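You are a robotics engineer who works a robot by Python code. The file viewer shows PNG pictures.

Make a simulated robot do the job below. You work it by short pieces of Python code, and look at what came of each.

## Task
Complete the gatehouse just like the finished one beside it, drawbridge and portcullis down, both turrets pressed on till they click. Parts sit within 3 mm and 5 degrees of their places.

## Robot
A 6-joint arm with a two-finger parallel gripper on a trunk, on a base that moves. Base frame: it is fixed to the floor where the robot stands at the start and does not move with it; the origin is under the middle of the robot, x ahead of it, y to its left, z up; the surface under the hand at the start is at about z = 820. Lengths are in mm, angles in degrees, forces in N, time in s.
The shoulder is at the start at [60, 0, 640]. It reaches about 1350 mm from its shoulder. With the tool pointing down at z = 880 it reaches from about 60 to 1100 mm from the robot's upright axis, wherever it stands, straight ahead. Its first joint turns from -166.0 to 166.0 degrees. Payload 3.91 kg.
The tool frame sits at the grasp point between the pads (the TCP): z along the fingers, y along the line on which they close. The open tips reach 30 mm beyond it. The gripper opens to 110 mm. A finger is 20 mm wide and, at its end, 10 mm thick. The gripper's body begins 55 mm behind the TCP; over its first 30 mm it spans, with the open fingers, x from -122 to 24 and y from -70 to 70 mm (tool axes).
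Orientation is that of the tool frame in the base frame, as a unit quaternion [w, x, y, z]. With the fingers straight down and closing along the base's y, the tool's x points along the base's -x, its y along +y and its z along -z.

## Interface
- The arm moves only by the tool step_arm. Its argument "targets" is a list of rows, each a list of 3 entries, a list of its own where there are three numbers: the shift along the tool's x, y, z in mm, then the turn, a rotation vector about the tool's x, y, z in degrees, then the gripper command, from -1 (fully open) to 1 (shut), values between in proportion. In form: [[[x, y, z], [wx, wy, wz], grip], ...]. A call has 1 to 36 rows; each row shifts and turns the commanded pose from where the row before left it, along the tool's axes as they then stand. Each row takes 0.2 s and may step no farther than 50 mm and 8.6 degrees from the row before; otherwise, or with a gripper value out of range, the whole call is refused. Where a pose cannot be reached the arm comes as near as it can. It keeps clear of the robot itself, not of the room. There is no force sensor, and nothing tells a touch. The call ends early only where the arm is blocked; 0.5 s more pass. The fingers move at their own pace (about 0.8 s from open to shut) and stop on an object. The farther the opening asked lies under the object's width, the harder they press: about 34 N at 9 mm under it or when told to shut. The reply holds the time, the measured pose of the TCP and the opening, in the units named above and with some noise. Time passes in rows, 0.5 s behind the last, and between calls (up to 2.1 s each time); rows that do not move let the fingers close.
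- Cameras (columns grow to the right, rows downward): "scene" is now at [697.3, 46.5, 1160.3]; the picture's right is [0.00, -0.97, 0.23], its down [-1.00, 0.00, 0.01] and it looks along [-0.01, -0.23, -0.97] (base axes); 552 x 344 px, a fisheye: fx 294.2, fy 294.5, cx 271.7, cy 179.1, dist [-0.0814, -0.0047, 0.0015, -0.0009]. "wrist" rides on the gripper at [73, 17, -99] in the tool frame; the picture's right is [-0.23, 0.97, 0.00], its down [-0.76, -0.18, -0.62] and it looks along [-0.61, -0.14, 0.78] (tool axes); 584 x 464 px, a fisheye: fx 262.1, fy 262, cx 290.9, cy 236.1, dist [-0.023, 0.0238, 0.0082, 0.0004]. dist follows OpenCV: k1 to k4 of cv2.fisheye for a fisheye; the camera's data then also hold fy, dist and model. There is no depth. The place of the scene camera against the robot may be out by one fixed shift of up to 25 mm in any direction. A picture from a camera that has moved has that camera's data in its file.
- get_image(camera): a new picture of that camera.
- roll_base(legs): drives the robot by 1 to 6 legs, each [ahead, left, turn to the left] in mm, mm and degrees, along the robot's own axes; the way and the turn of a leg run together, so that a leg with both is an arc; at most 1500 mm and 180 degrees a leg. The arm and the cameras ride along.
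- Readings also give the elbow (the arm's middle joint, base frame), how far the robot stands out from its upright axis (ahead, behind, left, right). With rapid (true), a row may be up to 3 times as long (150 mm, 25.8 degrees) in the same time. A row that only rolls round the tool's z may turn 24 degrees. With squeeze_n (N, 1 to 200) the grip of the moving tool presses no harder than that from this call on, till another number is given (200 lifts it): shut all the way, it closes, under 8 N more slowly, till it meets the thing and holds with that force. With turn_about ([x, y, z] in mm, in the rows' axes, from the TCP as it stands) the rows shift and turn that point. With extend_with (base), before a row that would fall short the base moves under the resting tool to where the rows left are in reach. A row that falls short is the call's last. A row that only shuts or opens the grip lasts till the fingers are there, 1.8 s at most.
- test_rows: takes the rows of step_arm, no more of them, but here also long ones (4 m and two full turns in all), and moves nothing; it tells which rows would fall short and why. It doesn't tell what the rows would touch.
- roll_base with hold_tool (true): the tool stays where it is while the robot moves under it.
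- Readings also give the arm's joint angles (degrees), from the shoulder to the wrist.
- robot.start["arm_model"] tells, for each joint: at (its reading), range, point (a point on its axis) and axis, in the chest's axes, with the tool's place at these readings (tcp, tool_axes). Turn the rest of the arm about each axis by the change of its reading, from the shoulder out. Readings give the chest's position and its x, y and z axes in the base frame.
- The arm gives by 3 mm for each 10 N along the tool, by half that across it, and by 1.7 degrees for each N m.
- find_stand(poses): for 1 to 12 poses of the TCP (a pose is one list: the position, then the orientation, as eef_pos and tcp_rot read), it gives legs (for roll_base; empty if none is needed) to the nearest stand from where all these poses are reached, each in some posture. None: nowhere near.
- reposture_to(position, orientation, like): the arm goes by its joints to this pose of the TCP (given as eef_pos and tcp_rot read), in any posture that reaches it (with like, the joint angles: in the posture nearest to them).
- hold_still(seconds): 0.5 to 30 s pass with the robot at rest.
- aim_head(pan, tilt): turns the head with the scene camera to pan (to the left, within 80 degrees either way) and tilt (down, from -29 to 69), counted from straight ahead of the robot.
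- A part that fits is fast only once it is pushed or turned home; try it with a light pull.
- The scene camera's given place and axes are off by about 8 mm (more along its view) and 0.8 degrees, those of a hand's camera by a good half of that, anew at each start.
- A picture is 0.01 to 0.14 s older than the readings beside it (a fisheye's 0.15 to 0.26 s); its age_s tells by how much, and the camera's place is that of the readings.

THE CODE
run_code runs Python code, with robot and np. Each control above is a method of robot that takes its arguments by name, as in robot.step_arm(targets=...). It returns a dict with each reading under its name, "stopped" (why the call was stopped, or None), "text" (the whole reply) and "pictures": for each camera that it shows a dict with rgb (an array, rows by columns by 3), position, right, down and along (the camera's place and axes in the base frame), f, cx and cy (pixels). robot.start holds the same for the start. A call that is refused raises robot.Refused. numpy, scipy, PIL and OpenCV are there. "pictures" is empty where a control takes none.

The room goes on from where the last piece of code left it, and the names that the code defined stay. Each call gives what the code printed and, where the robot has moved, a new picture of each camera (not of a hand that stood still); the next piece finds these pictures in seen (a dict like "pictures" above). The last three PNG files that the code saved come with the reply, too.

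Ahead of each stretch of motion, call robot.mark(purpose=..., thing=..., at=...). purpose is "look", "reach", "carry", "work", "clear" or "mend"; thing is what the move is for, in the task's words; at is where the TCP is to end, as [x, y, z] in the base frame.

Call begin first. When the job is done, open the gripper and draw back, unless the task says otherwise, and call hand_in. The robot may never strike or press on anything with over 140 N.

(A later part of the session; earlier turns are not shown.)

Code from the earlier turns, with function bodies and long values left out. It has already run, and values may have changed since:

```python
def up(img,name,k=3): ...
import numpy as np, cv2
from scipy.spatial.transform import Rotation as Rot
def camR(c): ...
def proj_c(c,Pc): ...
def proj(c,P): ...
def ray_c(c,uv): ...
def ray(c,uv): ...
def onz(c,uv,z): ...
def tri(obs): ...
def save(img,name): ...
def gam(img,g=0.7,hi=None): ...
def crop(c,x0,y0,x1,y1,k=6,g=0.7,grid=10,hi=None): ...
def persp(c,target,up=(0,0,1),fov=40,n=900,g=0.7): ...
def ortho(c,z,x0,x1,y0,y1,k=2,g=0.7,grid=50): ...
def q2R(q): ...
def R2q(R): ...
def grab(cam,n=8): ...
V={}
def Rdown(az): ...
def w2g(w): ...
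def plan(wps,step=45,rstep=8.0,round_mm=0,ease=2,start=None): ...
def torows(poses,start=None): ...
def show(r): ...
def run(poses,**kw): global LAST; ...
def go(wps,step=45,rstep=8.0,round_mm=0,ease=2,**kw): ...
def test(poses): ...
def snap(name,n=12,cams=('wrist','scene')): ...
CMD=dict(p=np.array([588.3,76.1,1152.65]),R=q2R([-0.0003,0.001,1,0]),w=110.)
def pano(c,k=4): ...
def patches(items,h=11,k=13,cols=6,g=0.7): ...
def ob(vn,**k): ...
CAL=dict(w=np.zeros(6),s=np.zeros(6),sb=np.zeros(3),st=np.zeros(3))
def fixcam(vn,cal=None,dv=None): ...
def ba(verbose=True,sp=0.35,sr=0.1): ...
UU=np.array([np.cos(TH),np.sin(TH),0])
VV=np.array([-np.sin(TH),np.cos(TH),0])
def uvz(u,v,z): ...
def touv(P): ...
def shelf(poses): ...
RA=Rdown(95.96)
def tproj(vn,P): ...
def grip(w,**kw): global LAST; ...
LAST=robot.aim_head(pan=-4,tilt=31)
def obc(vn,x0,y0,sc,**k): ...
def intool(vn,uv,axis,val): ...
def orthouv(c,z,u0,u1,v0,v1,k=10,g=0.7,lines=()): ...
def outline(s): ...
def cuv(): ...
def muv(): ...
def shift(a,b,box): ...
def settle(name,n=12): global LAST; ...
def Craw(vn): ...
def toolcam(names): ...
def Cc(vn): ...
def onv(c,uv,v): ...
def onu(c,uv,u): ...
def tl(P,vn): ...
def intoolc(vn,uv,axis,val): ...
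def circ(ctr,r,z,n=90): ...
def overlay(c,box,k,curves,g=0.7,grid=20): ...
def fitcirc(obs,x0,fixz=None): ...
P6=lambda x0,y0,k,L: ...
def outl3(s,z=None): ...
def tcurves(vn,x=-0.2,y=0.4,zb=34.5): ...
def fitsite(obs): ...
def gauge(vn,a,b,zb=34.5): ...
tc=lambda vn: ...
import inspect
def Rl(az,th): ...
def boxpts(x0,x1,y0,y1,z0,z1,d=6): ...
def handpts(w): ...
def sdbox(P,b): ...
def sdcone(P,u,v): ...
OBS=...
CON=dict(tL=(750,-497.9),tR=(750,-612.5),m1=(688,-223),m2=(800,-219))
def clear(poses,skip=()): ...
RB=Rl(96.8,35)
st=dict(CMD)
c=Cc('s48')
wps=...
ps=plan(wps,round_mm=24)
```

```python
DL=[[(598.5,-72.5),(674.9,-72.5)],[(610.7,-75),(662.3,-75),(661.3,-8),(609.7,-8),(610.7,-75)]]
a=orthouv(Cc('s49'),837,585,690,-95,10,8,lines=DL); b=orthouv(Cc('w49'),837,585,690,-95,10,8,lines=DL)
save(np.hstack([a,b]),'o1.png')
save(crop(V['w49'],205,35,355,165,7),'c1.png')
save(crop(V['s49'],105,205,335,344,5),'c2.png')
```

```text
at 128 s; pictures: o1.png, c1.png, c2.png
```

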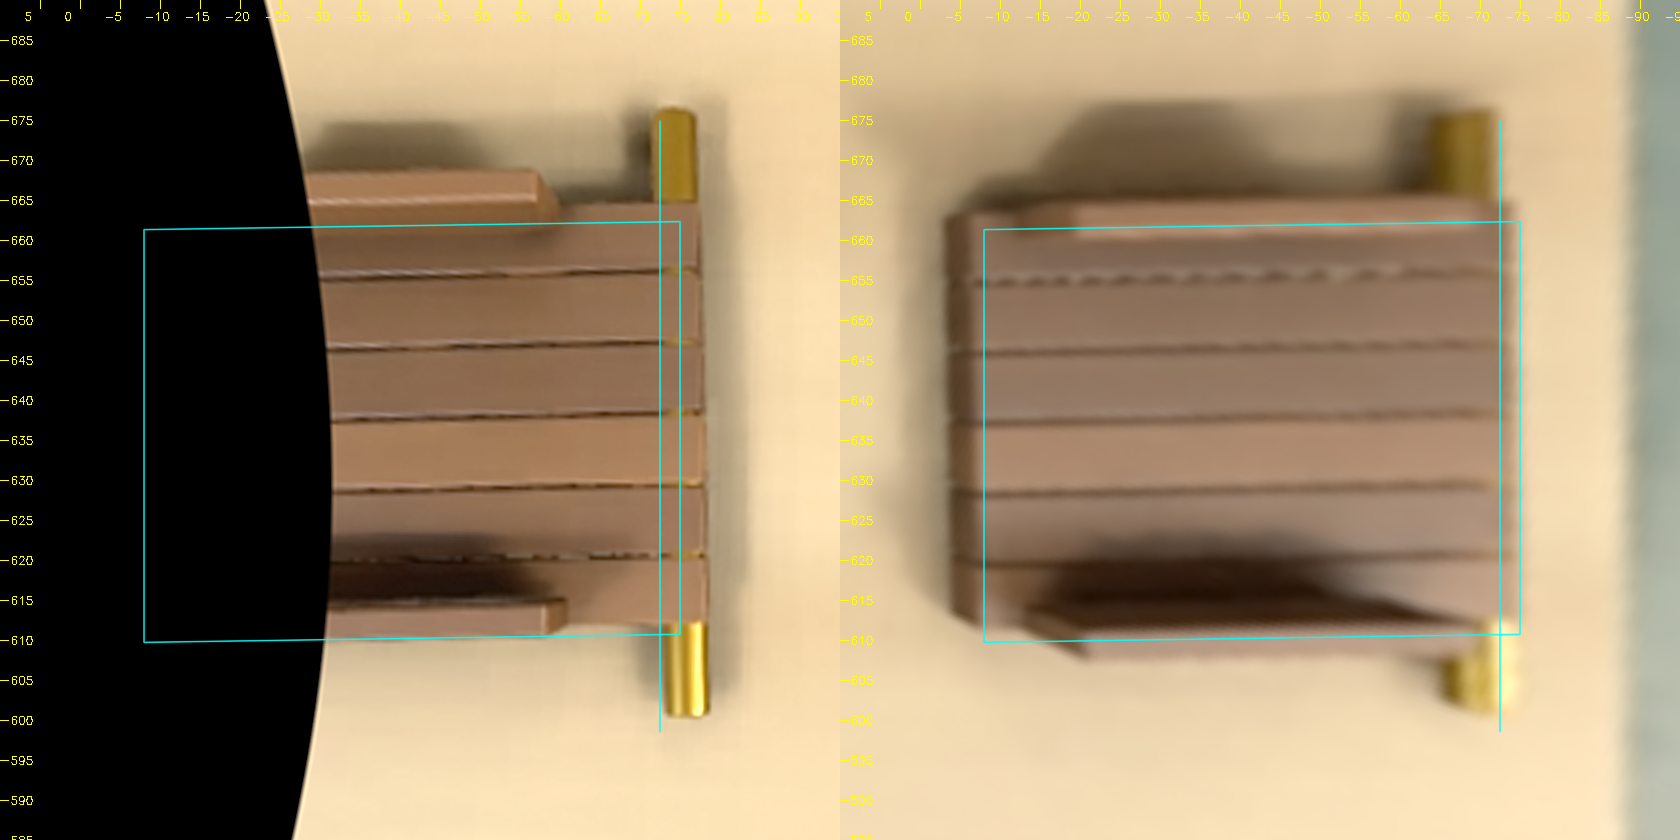

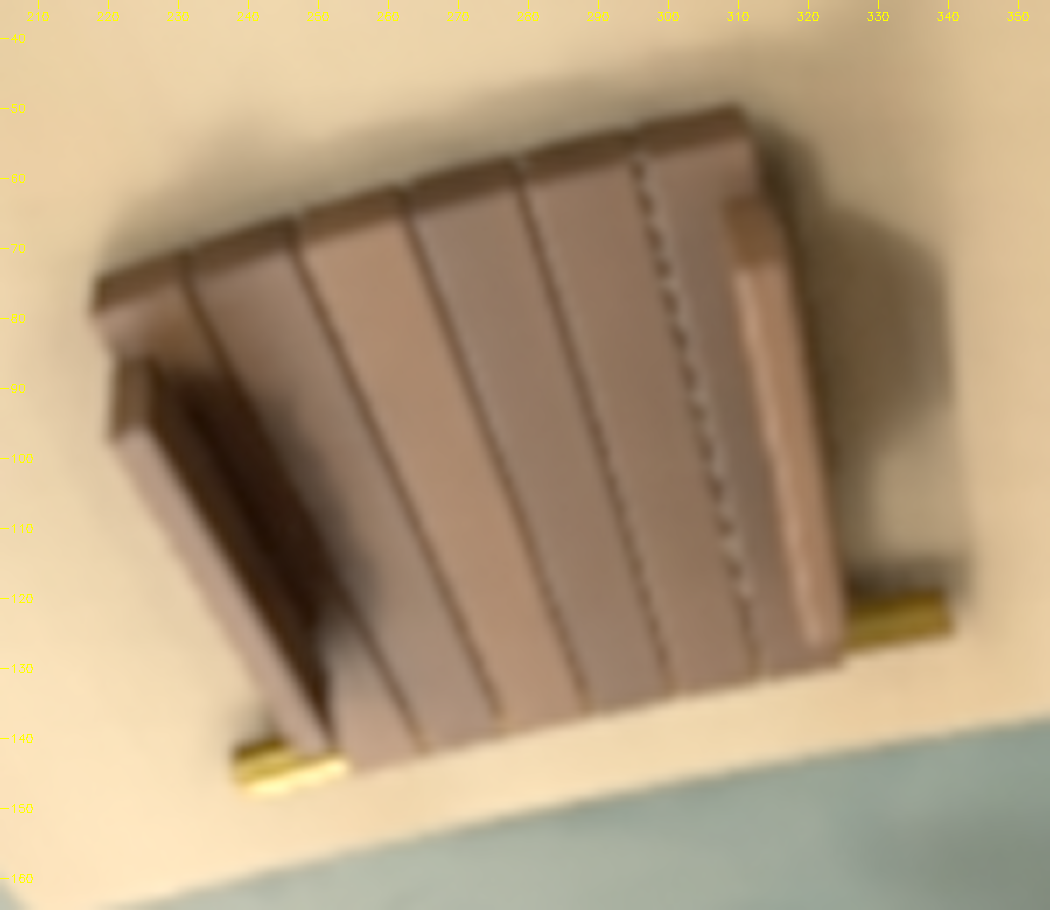

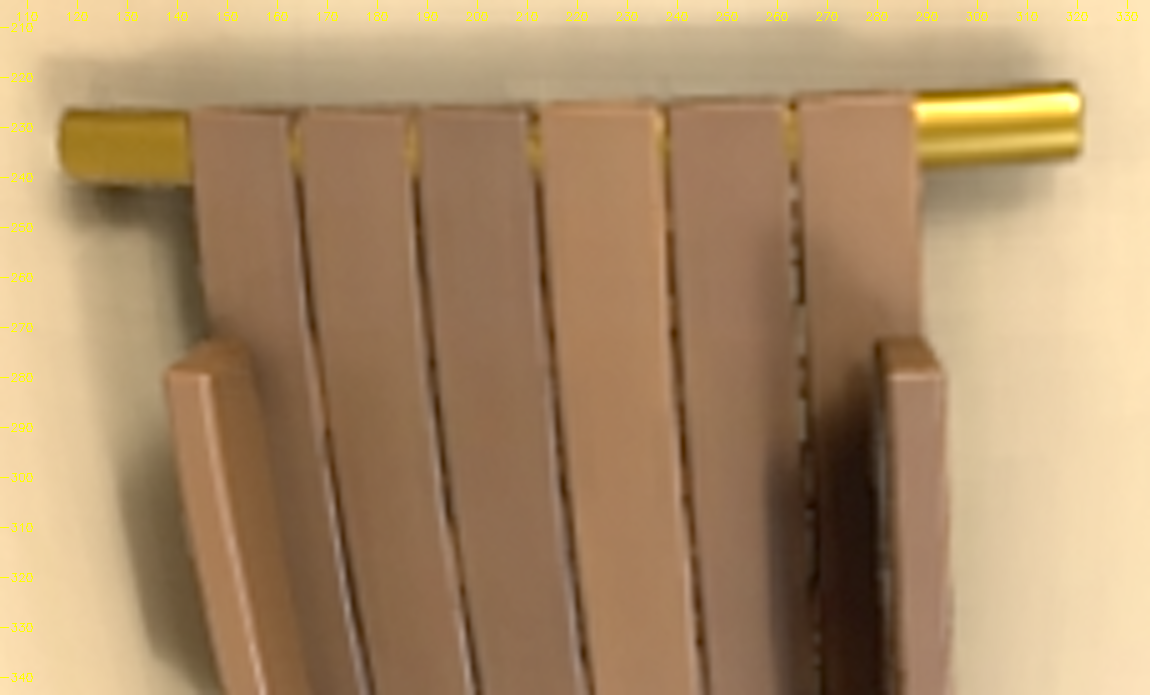

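```python
def tri2(obs):
    A=np.zeros((3,3));b=np.zeros(3)
    for c,uv in obs:
        d=ray(c,np.array(uv,float)); d=d/np.linalg.norm(d); M=np.eye(3)-np.outer(d,d); A+=M; b+=M@c['position']
    P=np.linalg.solve(A,b); return P,[np.round(proj(c,P)-uv,1) for c,uv in obs]
cw,cs=Cc('w49'),Cc('s49')
for n,a,b in [('ax+',(340.2,121.9),(116.5,233.7)),('ax-',(238.4,144.5),(320.9,228.5)),('dk+',(325.2,129.5),(142.9,226.5)),('dk-',(254.8,144.8),(287.5,223.1)),('rail+o',(324.9,125.9),(137.5,279.5)),('rail+i',(320.5,126.6),(145.9,278.9))]:
    P,e=tri2([(cw,a),(cs,b)]); print(n,np.round(touv(P),1),e)
# board corner
print('board',[np.round(touv(x),1) if i==0 else x for i,x in enumerate(tri2([(cw,(213.5,166.5)),(cs,(397,164.5))]))])
print(touv(cw['position']),touv(cs['position']))
save(crop(V['w49'],195,150,235,180,20),'c1.png')
save(crop(V['s49'],380,150,420,180,20),'c2.png')
```

```text
ax+ [677.7 -73.5 832.8] [array([1. , 0.4]), array([1.8, 0.4])]
ax- [599.2 -75.4 831.7] [array([-0.1,  0. ]), array([-0.2, -0. ])]
dk+ [665.3 -77.  834.4] [array([0.2, 0. ]), array([0.4, 0.1])]
dk- [611.6 -78.1 833.9] [array([ 0.2, -0. ]), array([0.4, 0.1])]
rail+o [664.4 -59.2 845.6] [array([0.5, 0.1]), array([1. , 0.2])]
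rail+i [661.4 -59.6 845.1] [array([0.3, 0.1]), array([0.6, 0.1])]
board [array([566. , -99.2, 829.1]), [array([-1.1,  0.7]), array([-2.6, -0.1])]]
[652.29020214  76.34681082 956.89183475] [623.0837722  -86.53085809 937.27572293]
at 128 s; pictures: c1.png, c2.png
```

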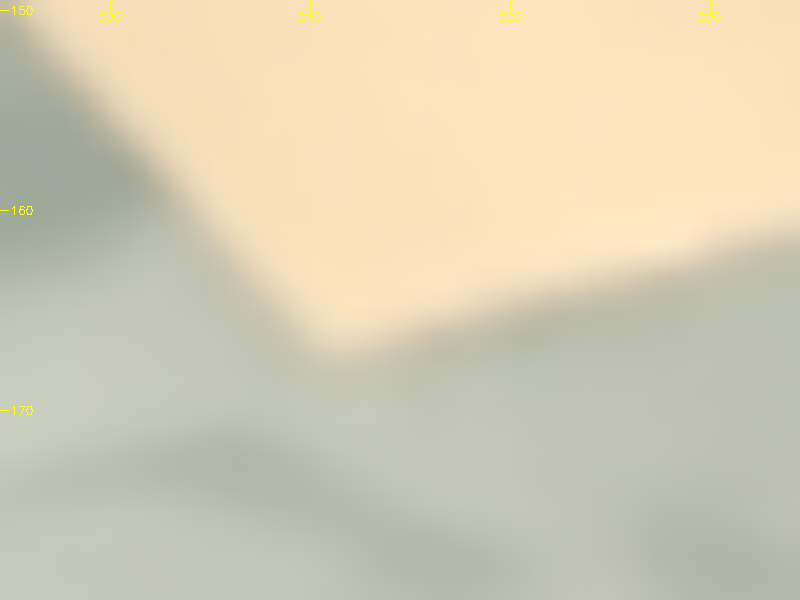

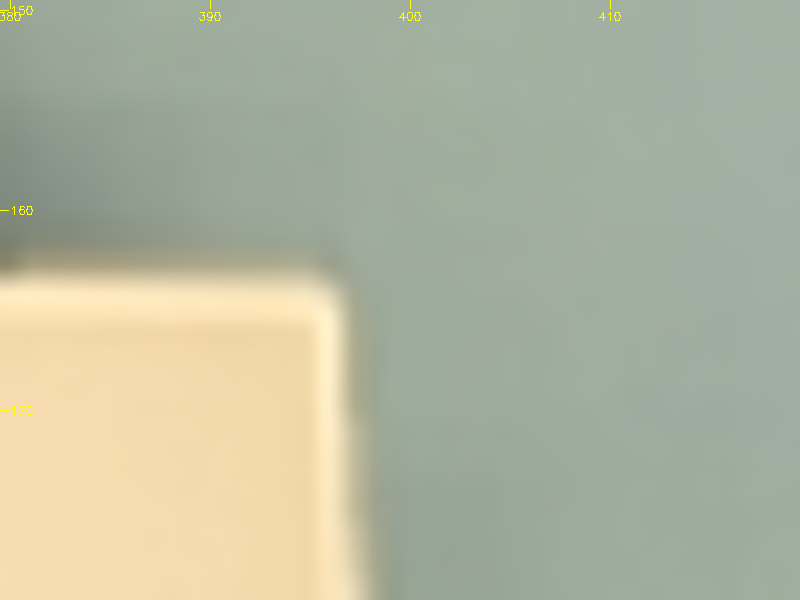

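```python
RB=Rl(97.3,35)
PG=uvz(636.7,-19.5,860.3)
robot.mark(purpose="reach",thing="drawbridge",at=[float(a) for a in PG])
ps=plan([(PG,RB,61)],step=20)
print(len(ps),clear(ps))
run(ps+[ps[-1]]*2)
snap('50')
print(cuv(),muv())
save(crop(V['w50'],190,100,410,290,5),'c1.png')
```

```text
6 {('fing', 'floor'): np.float64(1.9), ('cam', 'cradle'): np.float64(16.5)}
t 130.1 pos [634.1  46.4 860.5] err [-1.2 -0.3  0.2] rot err [ 0.01  0.4  -0.11] w 61.3 J [-16.3, 2.2, 0.0, 113.9, -36.0, 73.8, 112.4] stopped None
[636.7 -19.5 860.3] [635.49035704 -19.69203148 860.5       ]
at 130 s; pictures: scene, wrist, c1.png
```

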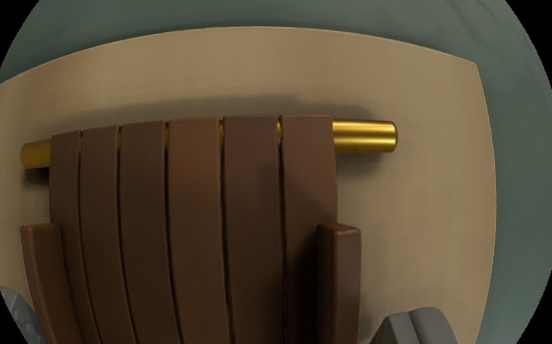

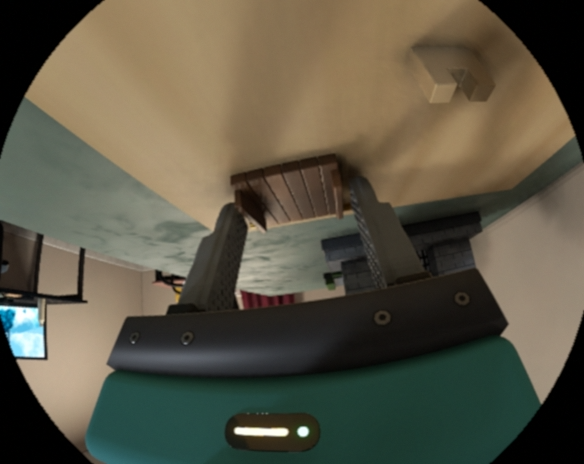

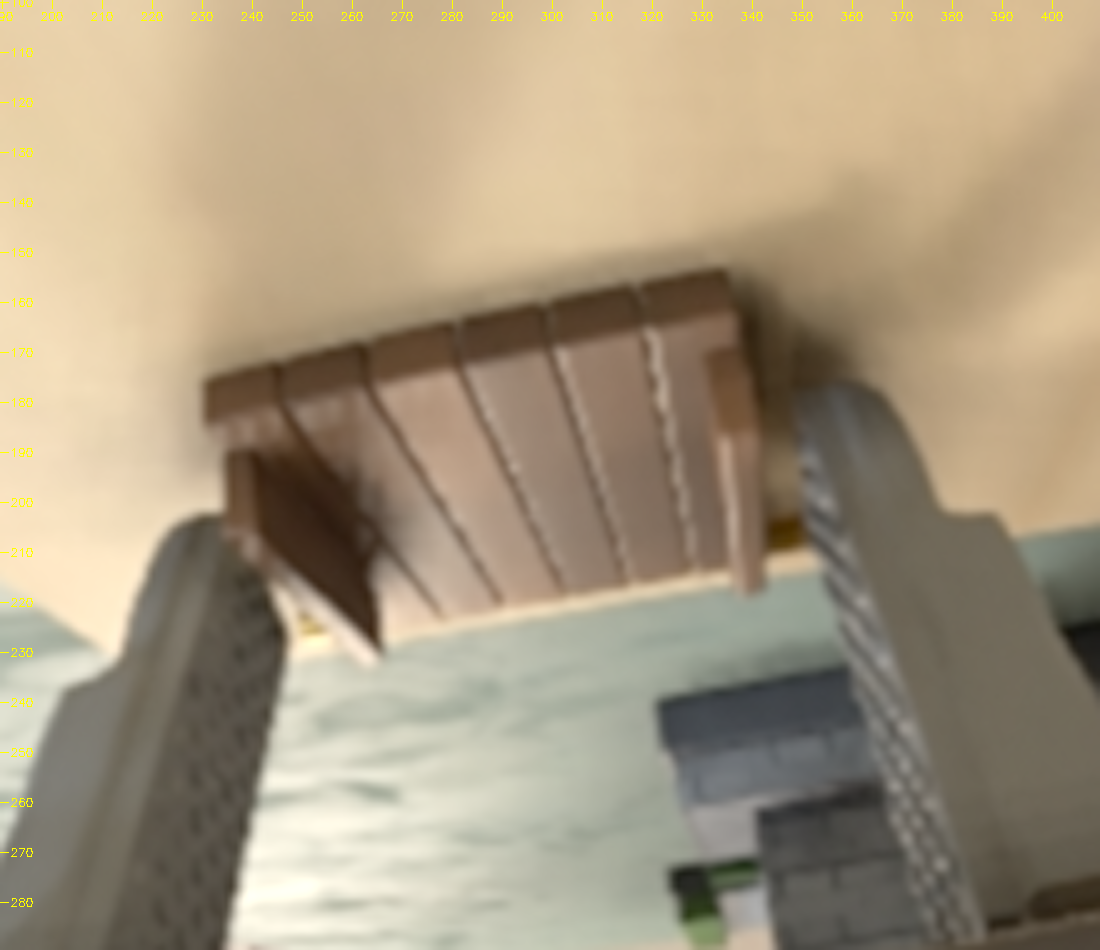

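```python
save(crop(V['s50'],300,100,420,260,6),'c1.png')
save(crop(V['s50'],5,115,105,250,7),'c2.png')
save(crop(V['w50'],225,145,355,240,10),'c3.png')
```

```text
at 130 s; pictures: c1.png, c2.png, c3.png
```

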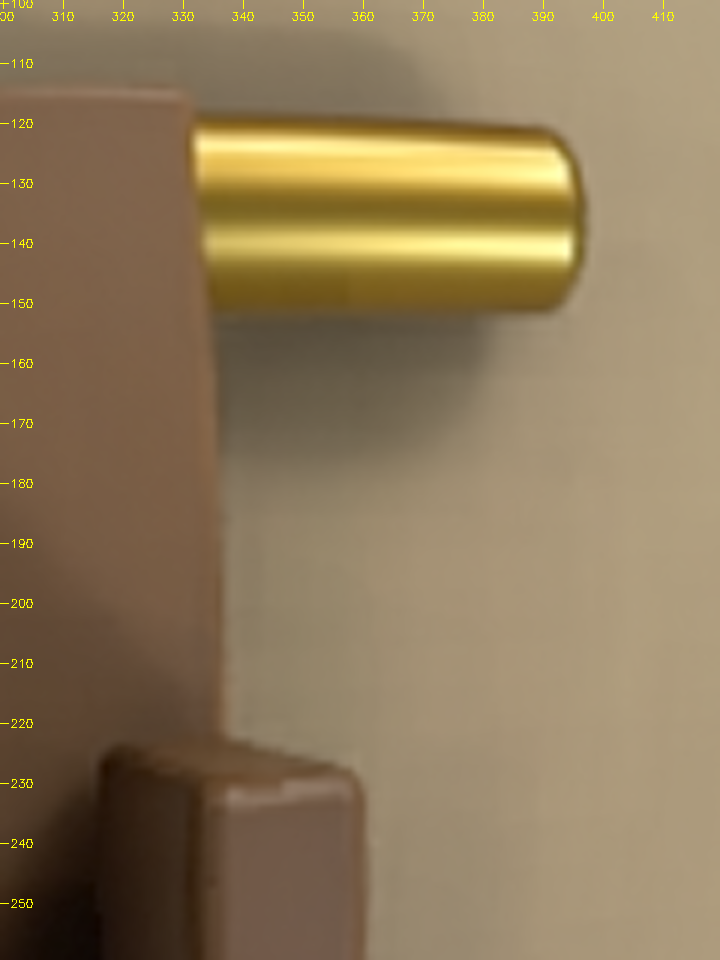

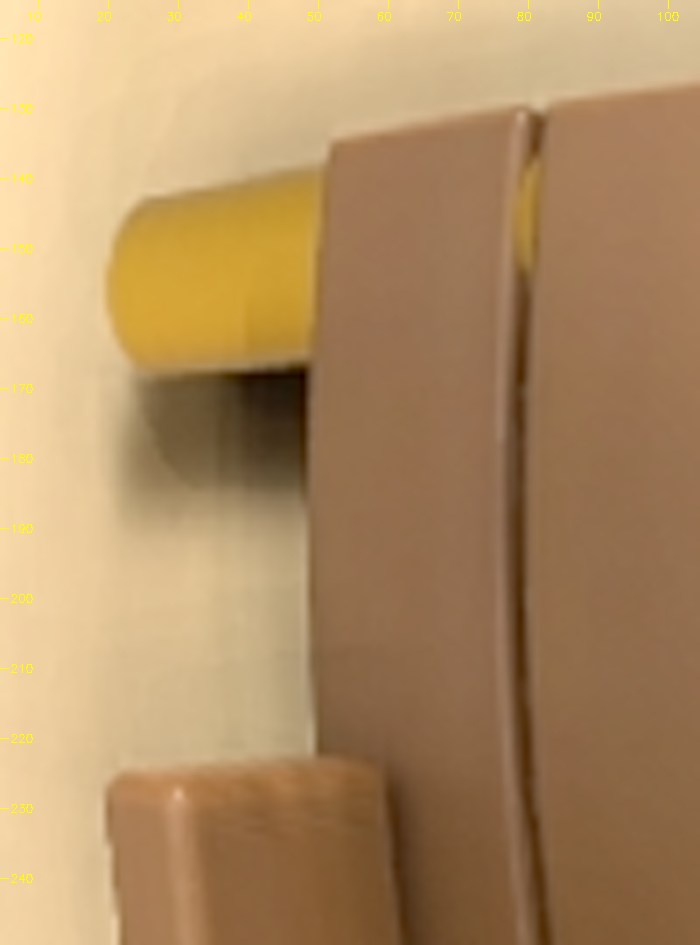

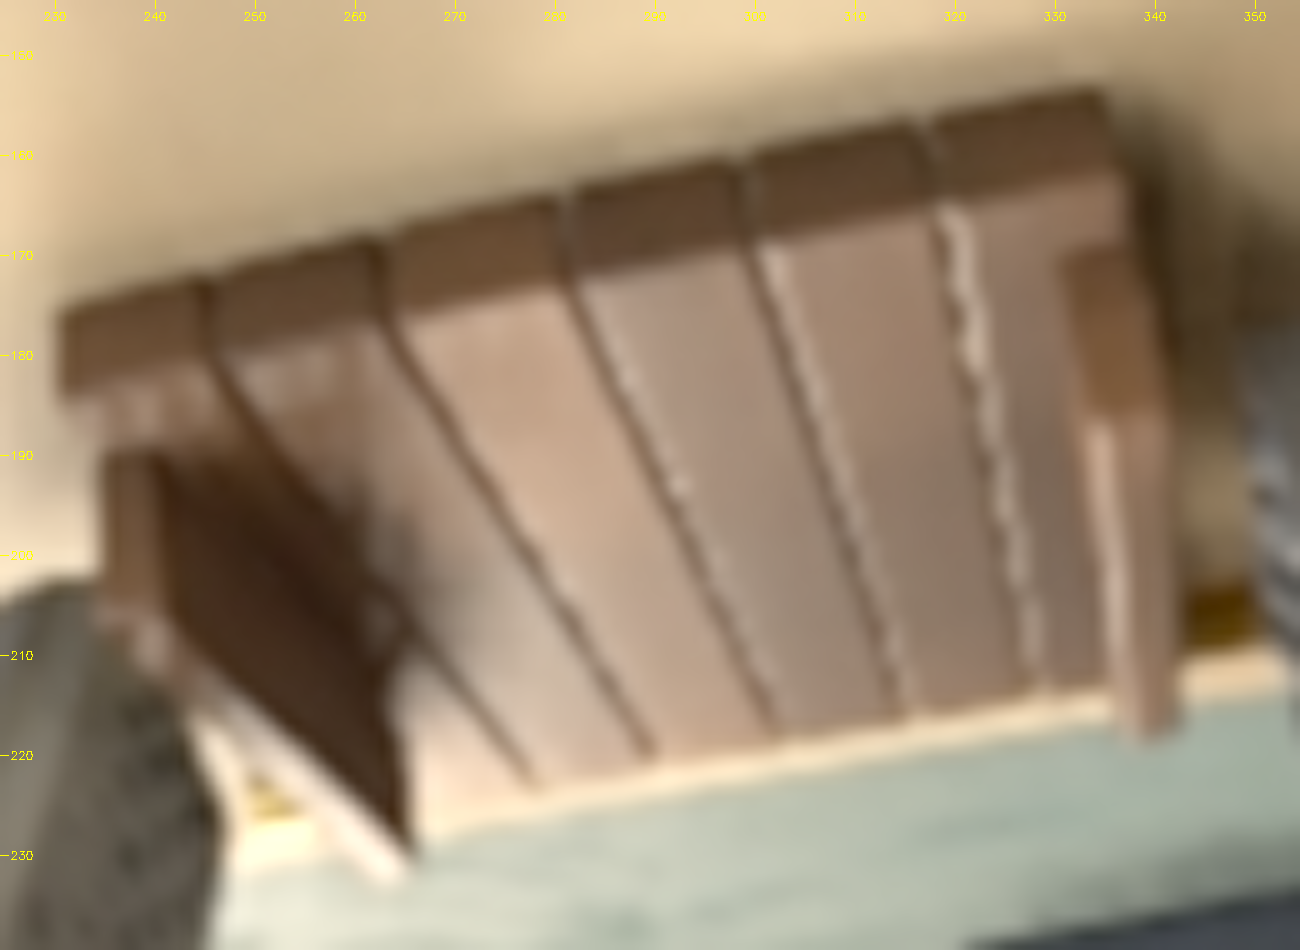

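```python
cw0,cs0=Cc('w50'),Cc('s50')
def intool(P,vn='w50'):
    c=V[vn]['cmd']; return c['R'].T@(P-c['p'])
for n,obs in [('rail+o',[(cw0,(342.5,218.5)),(cs0,(20,227))]),('rail+i',[(cw0,(336,219.3)),(cs0,(31,227))]),
              ('rail-i',[(cw0,(266.3,232)),(cs0,(334,230))]),('rail-o',[(cw0,(262,233)),(cs0,(360,229))]),
              ('gap3',[(cw0,(303,219.5)),(cs0,(166.5,119.5))]),
              ('ax+ ss',[(cs,(118,233.7)),(cs0,(25,155))]),('ax- ss',[(cs,(319.5,228.5)),(cs0,(391,136))]),
              ('dk+ ss',[(cs,(142.9,226.5)),(cs0,(52,134.5))]),('dk- ss',[(cs,(287.5,223.1)),(cs0,(331,114.5))]),
              ('free+ top ww',[(cw,(312,55.5)),(cw0,(337,161.5))]),('free+ bot ww',[(cw,(310,49.5)),(cw0,(335,153))]),
              ('free- top ww',[(cw,(217.7,80)),(cw0,(230.5,184.5))]),('free- bot ww',[(cw,(218,74)),(cw0,(230,175.5))])]:
    P,e=tri2(obs); print(n,np.round(touv(P),1),np.round(intool(P),1),e)
```

```text
rail+o [664.  -58.9 845.4] [-24.2  26.4  35.2] [array([0.1, 0.1]), array([0.4, 0.1])]
rail+i [660.  -59.2 845.3] [-24.3  22.4  35.4] [array([0.4, 0.3]), array([1.7, 0.5])]
rail-i [613.9 -60.2 844.9] [-24.1 -23.8  35.7] [array([ 0.2, -0.1]), array([1.3, 0.1])]
rail-o [610.7 -60.2 845.1] [-24.1 -26.9  35.5] [array([-0.1,  0. ]), array([-0.3, -0. ])]
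gap3 [637.7 -77.1 834.8] [-32.6  -0.3  53.9] [array([0.4, 0.1]), array([1.8, 0.4])]
ax+ ss [678.4 -73.6 831.6] [-28.7  40.4  55.1] [array([ 0.2, -0.3]), array([-0.3,  0.6])]
ax- ss [599.6 -75.2 832.7] [-29.1 -38.4  54.1] [array([0.9, 0.8]), array([-1.9, -1.5])]
dk+ ss [665.7 -77.  833.9] [-32.5  27.6  55. ] [array([-0.1,  0.1]), array([ 0.1, -0.1])]
dk- ss [611.4 -78.  834.5] [-32.6 -26.6  54.3] [array([1.1, 0.5]), array([-2.4, -1. ])]
free+ top ww [663.6 -10.3 832.7] [22.9 27.1 17.7] [array([-0.3,  0.1]), array([ 0.3, -0.1])]
free+ bot ww [663.4  -8.6 828.7] [26.5 27.  20. ] [array([-0.2,  0.1]), array([ 0.3, -0.1])]
free- top ww [609.9  -9.8 833.8] [ 23.6 -26.5  15.8] [array([-0.8,  0.1]), array([ 0.8, -0.2])]
free- bot ww [610.1  -9.  828.9] [ 27.1 -26.3  19.3] [array([-0.8,  0.1]), array([ 0.9, -0.2])]
at 130 s; pictures: none, as the robot has not moved
```

```python
PG=uvz(636.6,-19.5,858.3)
robot.mark(purpose="reach",thing="drawbridge",at=[float(a) for a in PG])
run([(PG,RB,58)])
grip(43)
snap('51')
print(cuv(),muv())
```

```text
t 131.0 pos [634.3  46.1 859.5] err [-0.9 -0.6  1.2] rot err [ 0.05  0.07 -0.1 ] w 58.1 J [-16.3, 2.2, 0.0, 114.1, -36.2, 73.5, 112.7] stopped None
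t 131.6 pos [634.1  45.2 859.8] err [-1.1 -1.5  1.5] rot err [0.02 0.14 0.14] w 52.3 J [-16.2, 2.2, 0.0, 114.1, -36.2, 73.5, 112.6] stopped None
[636.6 -19.5 858.3] [635.36575609 -20.88554504 859.8       ]
at 132 s; pictures: scene, wrist
```

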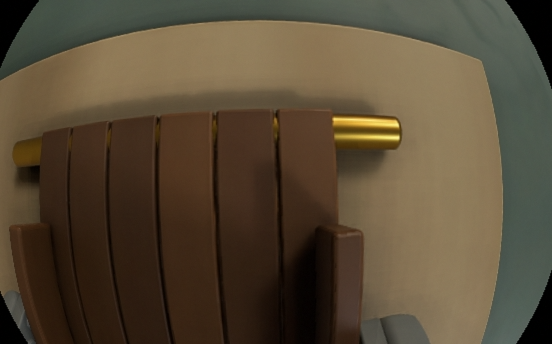

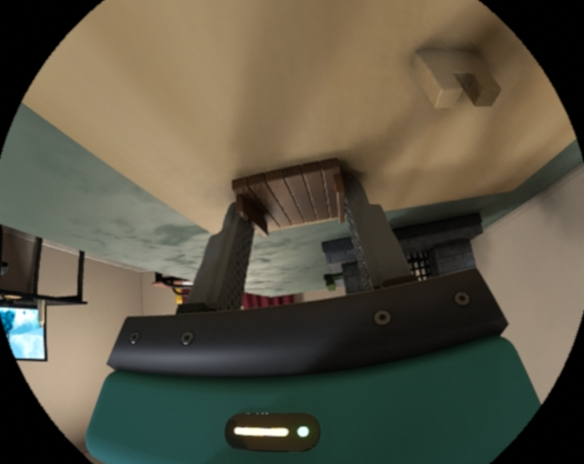

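```python
_hp=handpts
R35=Rot.from_euler('y',-35,degrees=True).as_matrix()
def bridgepts():
    B=np.vstack([boxpts(-58,11,-27,27,13,29.5,4),boxpts(-58,-52,-40,40,23,29,3)])  # in level tool axes
    return B@R35 + np.array([0,0,4.0])@R35
def handpts(w):
    d=_hp(max(w,52)); d['bridge']=bridgepts(); return d
RS=Rl(185.96,35)
wps=[(uvz(630,-22,900),Rl(97.3,35),43),(uvz(556,-130,915),Rl(118,35),43),(uvz(545,-330,915),Rl(152,35),43),(uvz(575,-520,910),Rl(181,35),43),(uvz(646,-555,901),RS,43)]
ps=plan(wps,round_mm=30)
print(len(ps))
for p,R,w in ps: print(np.round(touv(p),1),round(np.degrees(np.arctan2(R[1,0],R[0,0]))%360,1),w, clear([(p,R,w)]))
print(shelf(ps)); test(ps)
```

```text
17
[633.3 -22.3 870.3] 97.3 43.0 {('fing', 'floor'): np.float64(11.9), ('cam', 'cradle'): np.float64(26.9), ('bridge', 'floor'): np.float64(8.7)}
[624.9 -31.4 890. ] 97.4 43.0 {('fing', 'floor'): np.float64(31.6), ('bridge', 'floor'): np.float64(28.4)}
[605.  -58.7 904.2] 104.2 43.0 {}
[581.6 -93.5 909.8] 111.0 43.0 {('bridge', 'modelbase'): np.float64(21.3)}
[ 562.6 -130.6  913.5] 117.7 43.0 {('bridge', 'modelbase'): np.float64(29.3)}
[ 554.3 -171.6  914.9] 125.0 43.0 {('bridge', 'modelbase'): np.float64(32.8)}
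[ 551.4 -214.4  915. ] 132.3 43.0 {('bridge', 'modelbase'): np.float64(32.6)}
[ 549.  -257.4  915. ] 139.7 43.0 {('bridge', 'modelbase'): np.float64(32.6)}
[ 547.2 -300.4  914.9] 147.0 43.0 {('bridge', 'modelbase'): np.float64(32.9)}
[ 548.5 -343.3  914.5] 154.0 43.0 {}
[ 553.9 -385.9  913.5] 160.5 43.0 {}
[ 560.5 -428.4  912.4] 167.0 43.0 {}
[ 567.7 -470.7  911.2] 173.5 43.0 {}
[ 580.6 -508.6  909.4] 180.0 43.0 {}
[ 608.8 -535.2  905.7] 183.3 43.0 {}
[ 633.3 -548.6  902.6] 185.1 43.0 {('bridge', 'site'): np.float64(28.1)}
[ 646. -555.  901.] 186.0 43 {('body', 'tL'): np.float64(30.2), ('body', 'tR'): np.float64(30.3), ('bridge', 'site'): np.float64(16.0)}
266.9
every row is in reach
at 132 s; pictures: scene, wrist
```

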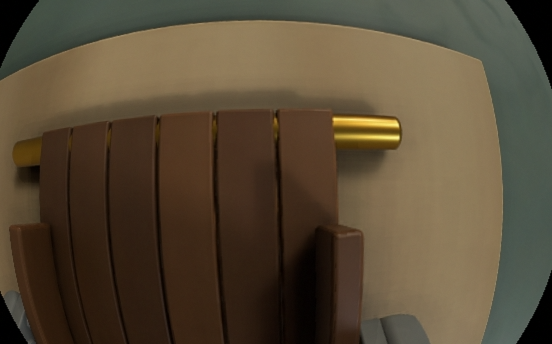

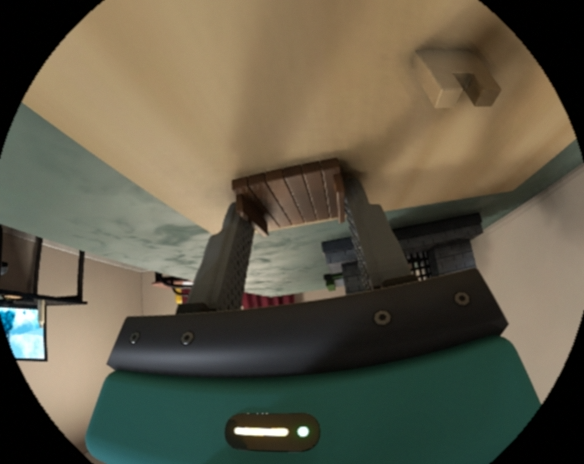

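```python
robot.mark(purpose="carry",thing="drawbridge",at=[float(a) for a in uvz(646,-555,901)])
ps=plan(wps,round_mm=30,step=40)
run(ps+[ps[-1]]*2)
snap('52')
print(cuv(),muv())
```

```text
t 136.4 pos [ 697.  -485.7  899.4] err [-3.1 -0.8 -1.6] rot err [ 0.36  0.43 -0.31] w 52.3 J [43.8, 13.6, 0.0, 95.3, 33.6, 52.0, -65.9] stopped None
[ 646. -555.  901.] [ 642.80021824 -555.44699966  899.4       ]
at 136 s; pictures: scene, wrist
```

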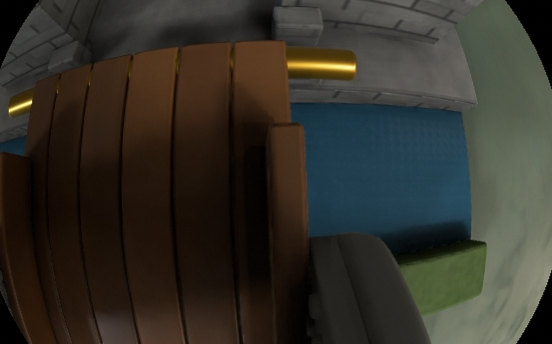

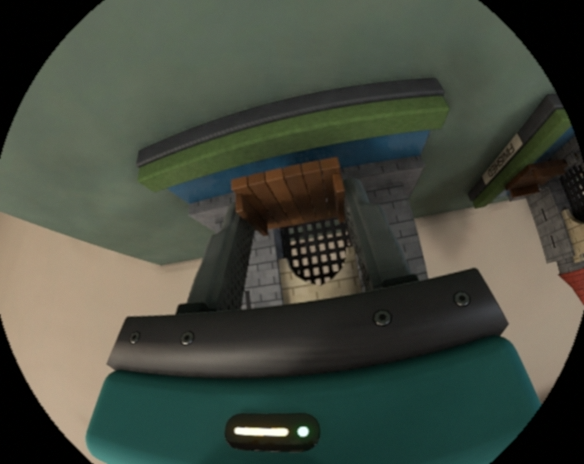

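```python
cw,cs=Cc('w52'),Cc('s52')
print(CAL['sb'],touv(cw['position']),touv(cs['position']),intool(cs['position'],'w52'), intool(Cc('s51')['position'],'w51'))
save(crop(V['s52'],230,0,390,140,7),'c1.png')
save(crop(V['s52'],0,20,130,170,7),'c2.png')
save(crop(V['w52'],170,120,440,310,5),'c3.png')
```

```text
[ -1.35370709 -10.85392911  -3.47241281] [ 527.87371499 -537.51150668  939.92209413] [ 677.19233519 -577.09465863  920.26775067] [-36.6027929  -22.09465863   2.10797111] [-47.30693265 -14.16184484   9.60309045]
at 136 s; pictures: c1.png, c2.png, c3.png
```

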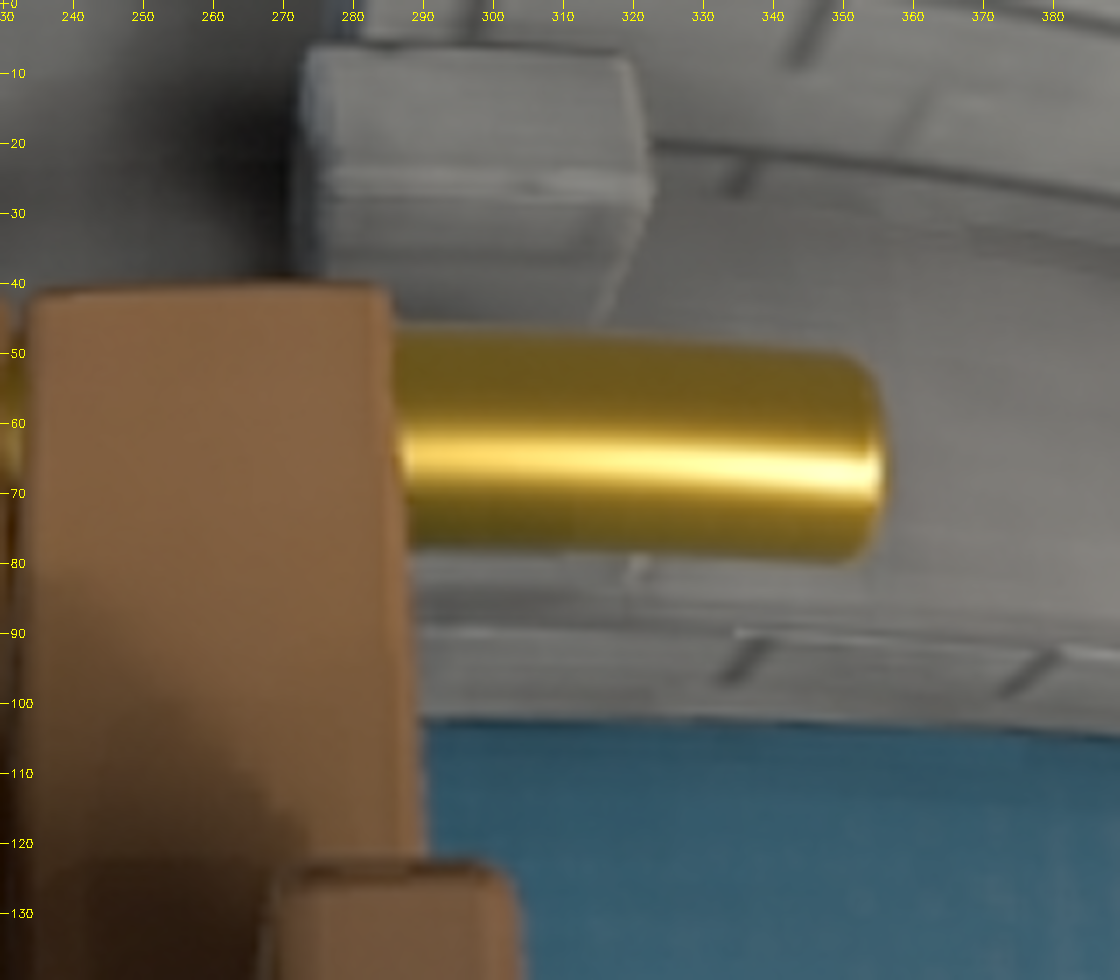

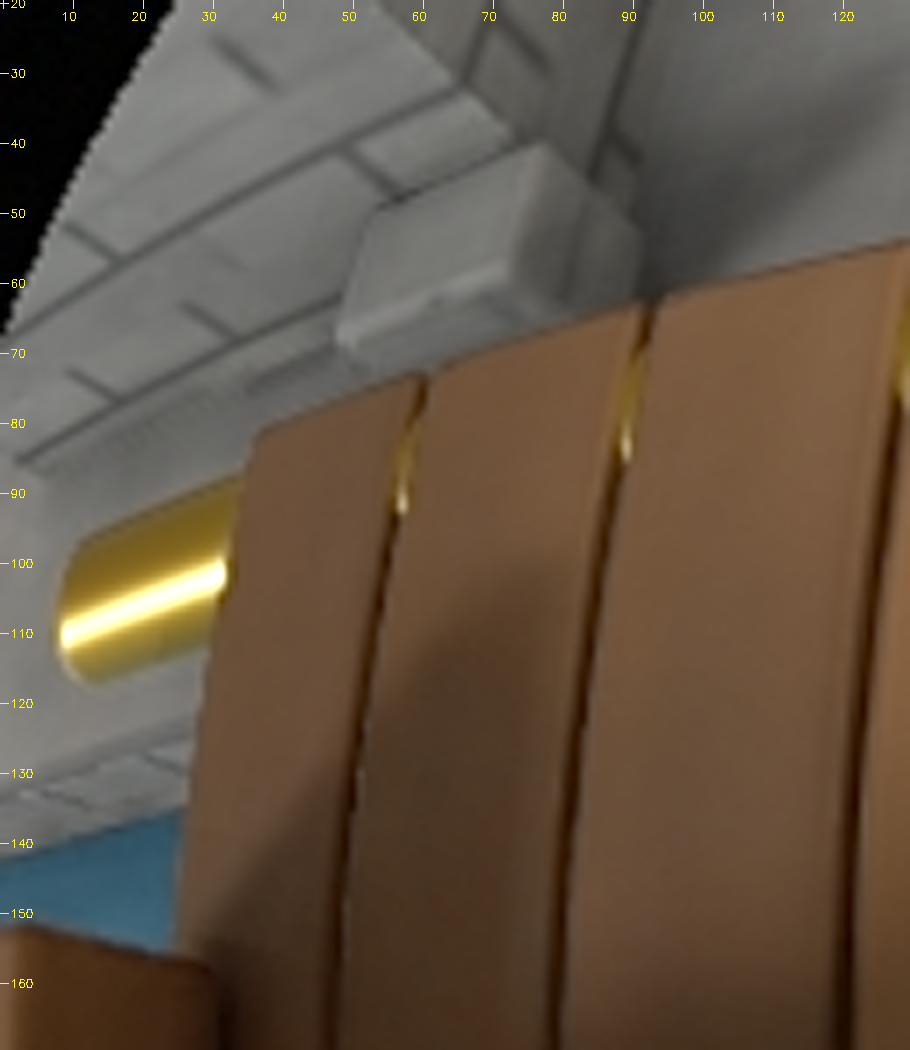

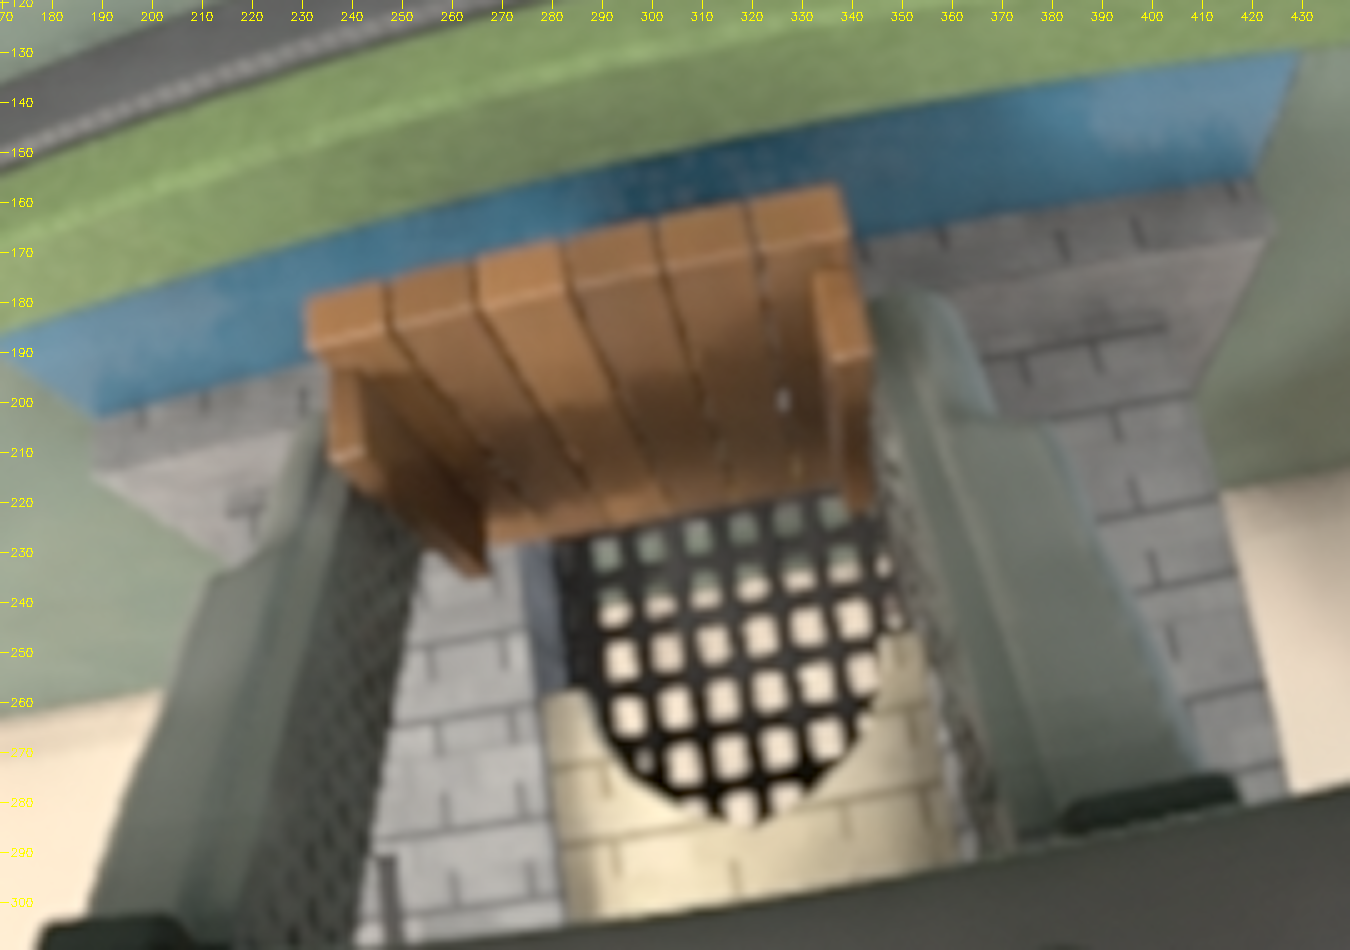

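```python
save(np.hstack([crop(V['s52'],440,70,510,135,10),crop(V['s52'],440,230,510,295,10)]),'c1.png')
save(crop(V['w52'],130,140,230,230,11),'c2.png')
OL2=[[(706.2,-515),(706.2,-526.5)],[(713.6,-515),(713.6,-526.5)],[(706.2,-583.3),(706.2,-594.5)],[(713.6,-583.3),(713.6,-594.5)],[(720.4,-490),(720.4,-525)],[(720.4,-585),(720.4,-620)]]
save(orthouv(cs,859,690,730,-610,-500,14,lines=OL2),'c3.png')
```

```text
at 136 s; pictures: c1.png, c2.png, c3.png
```

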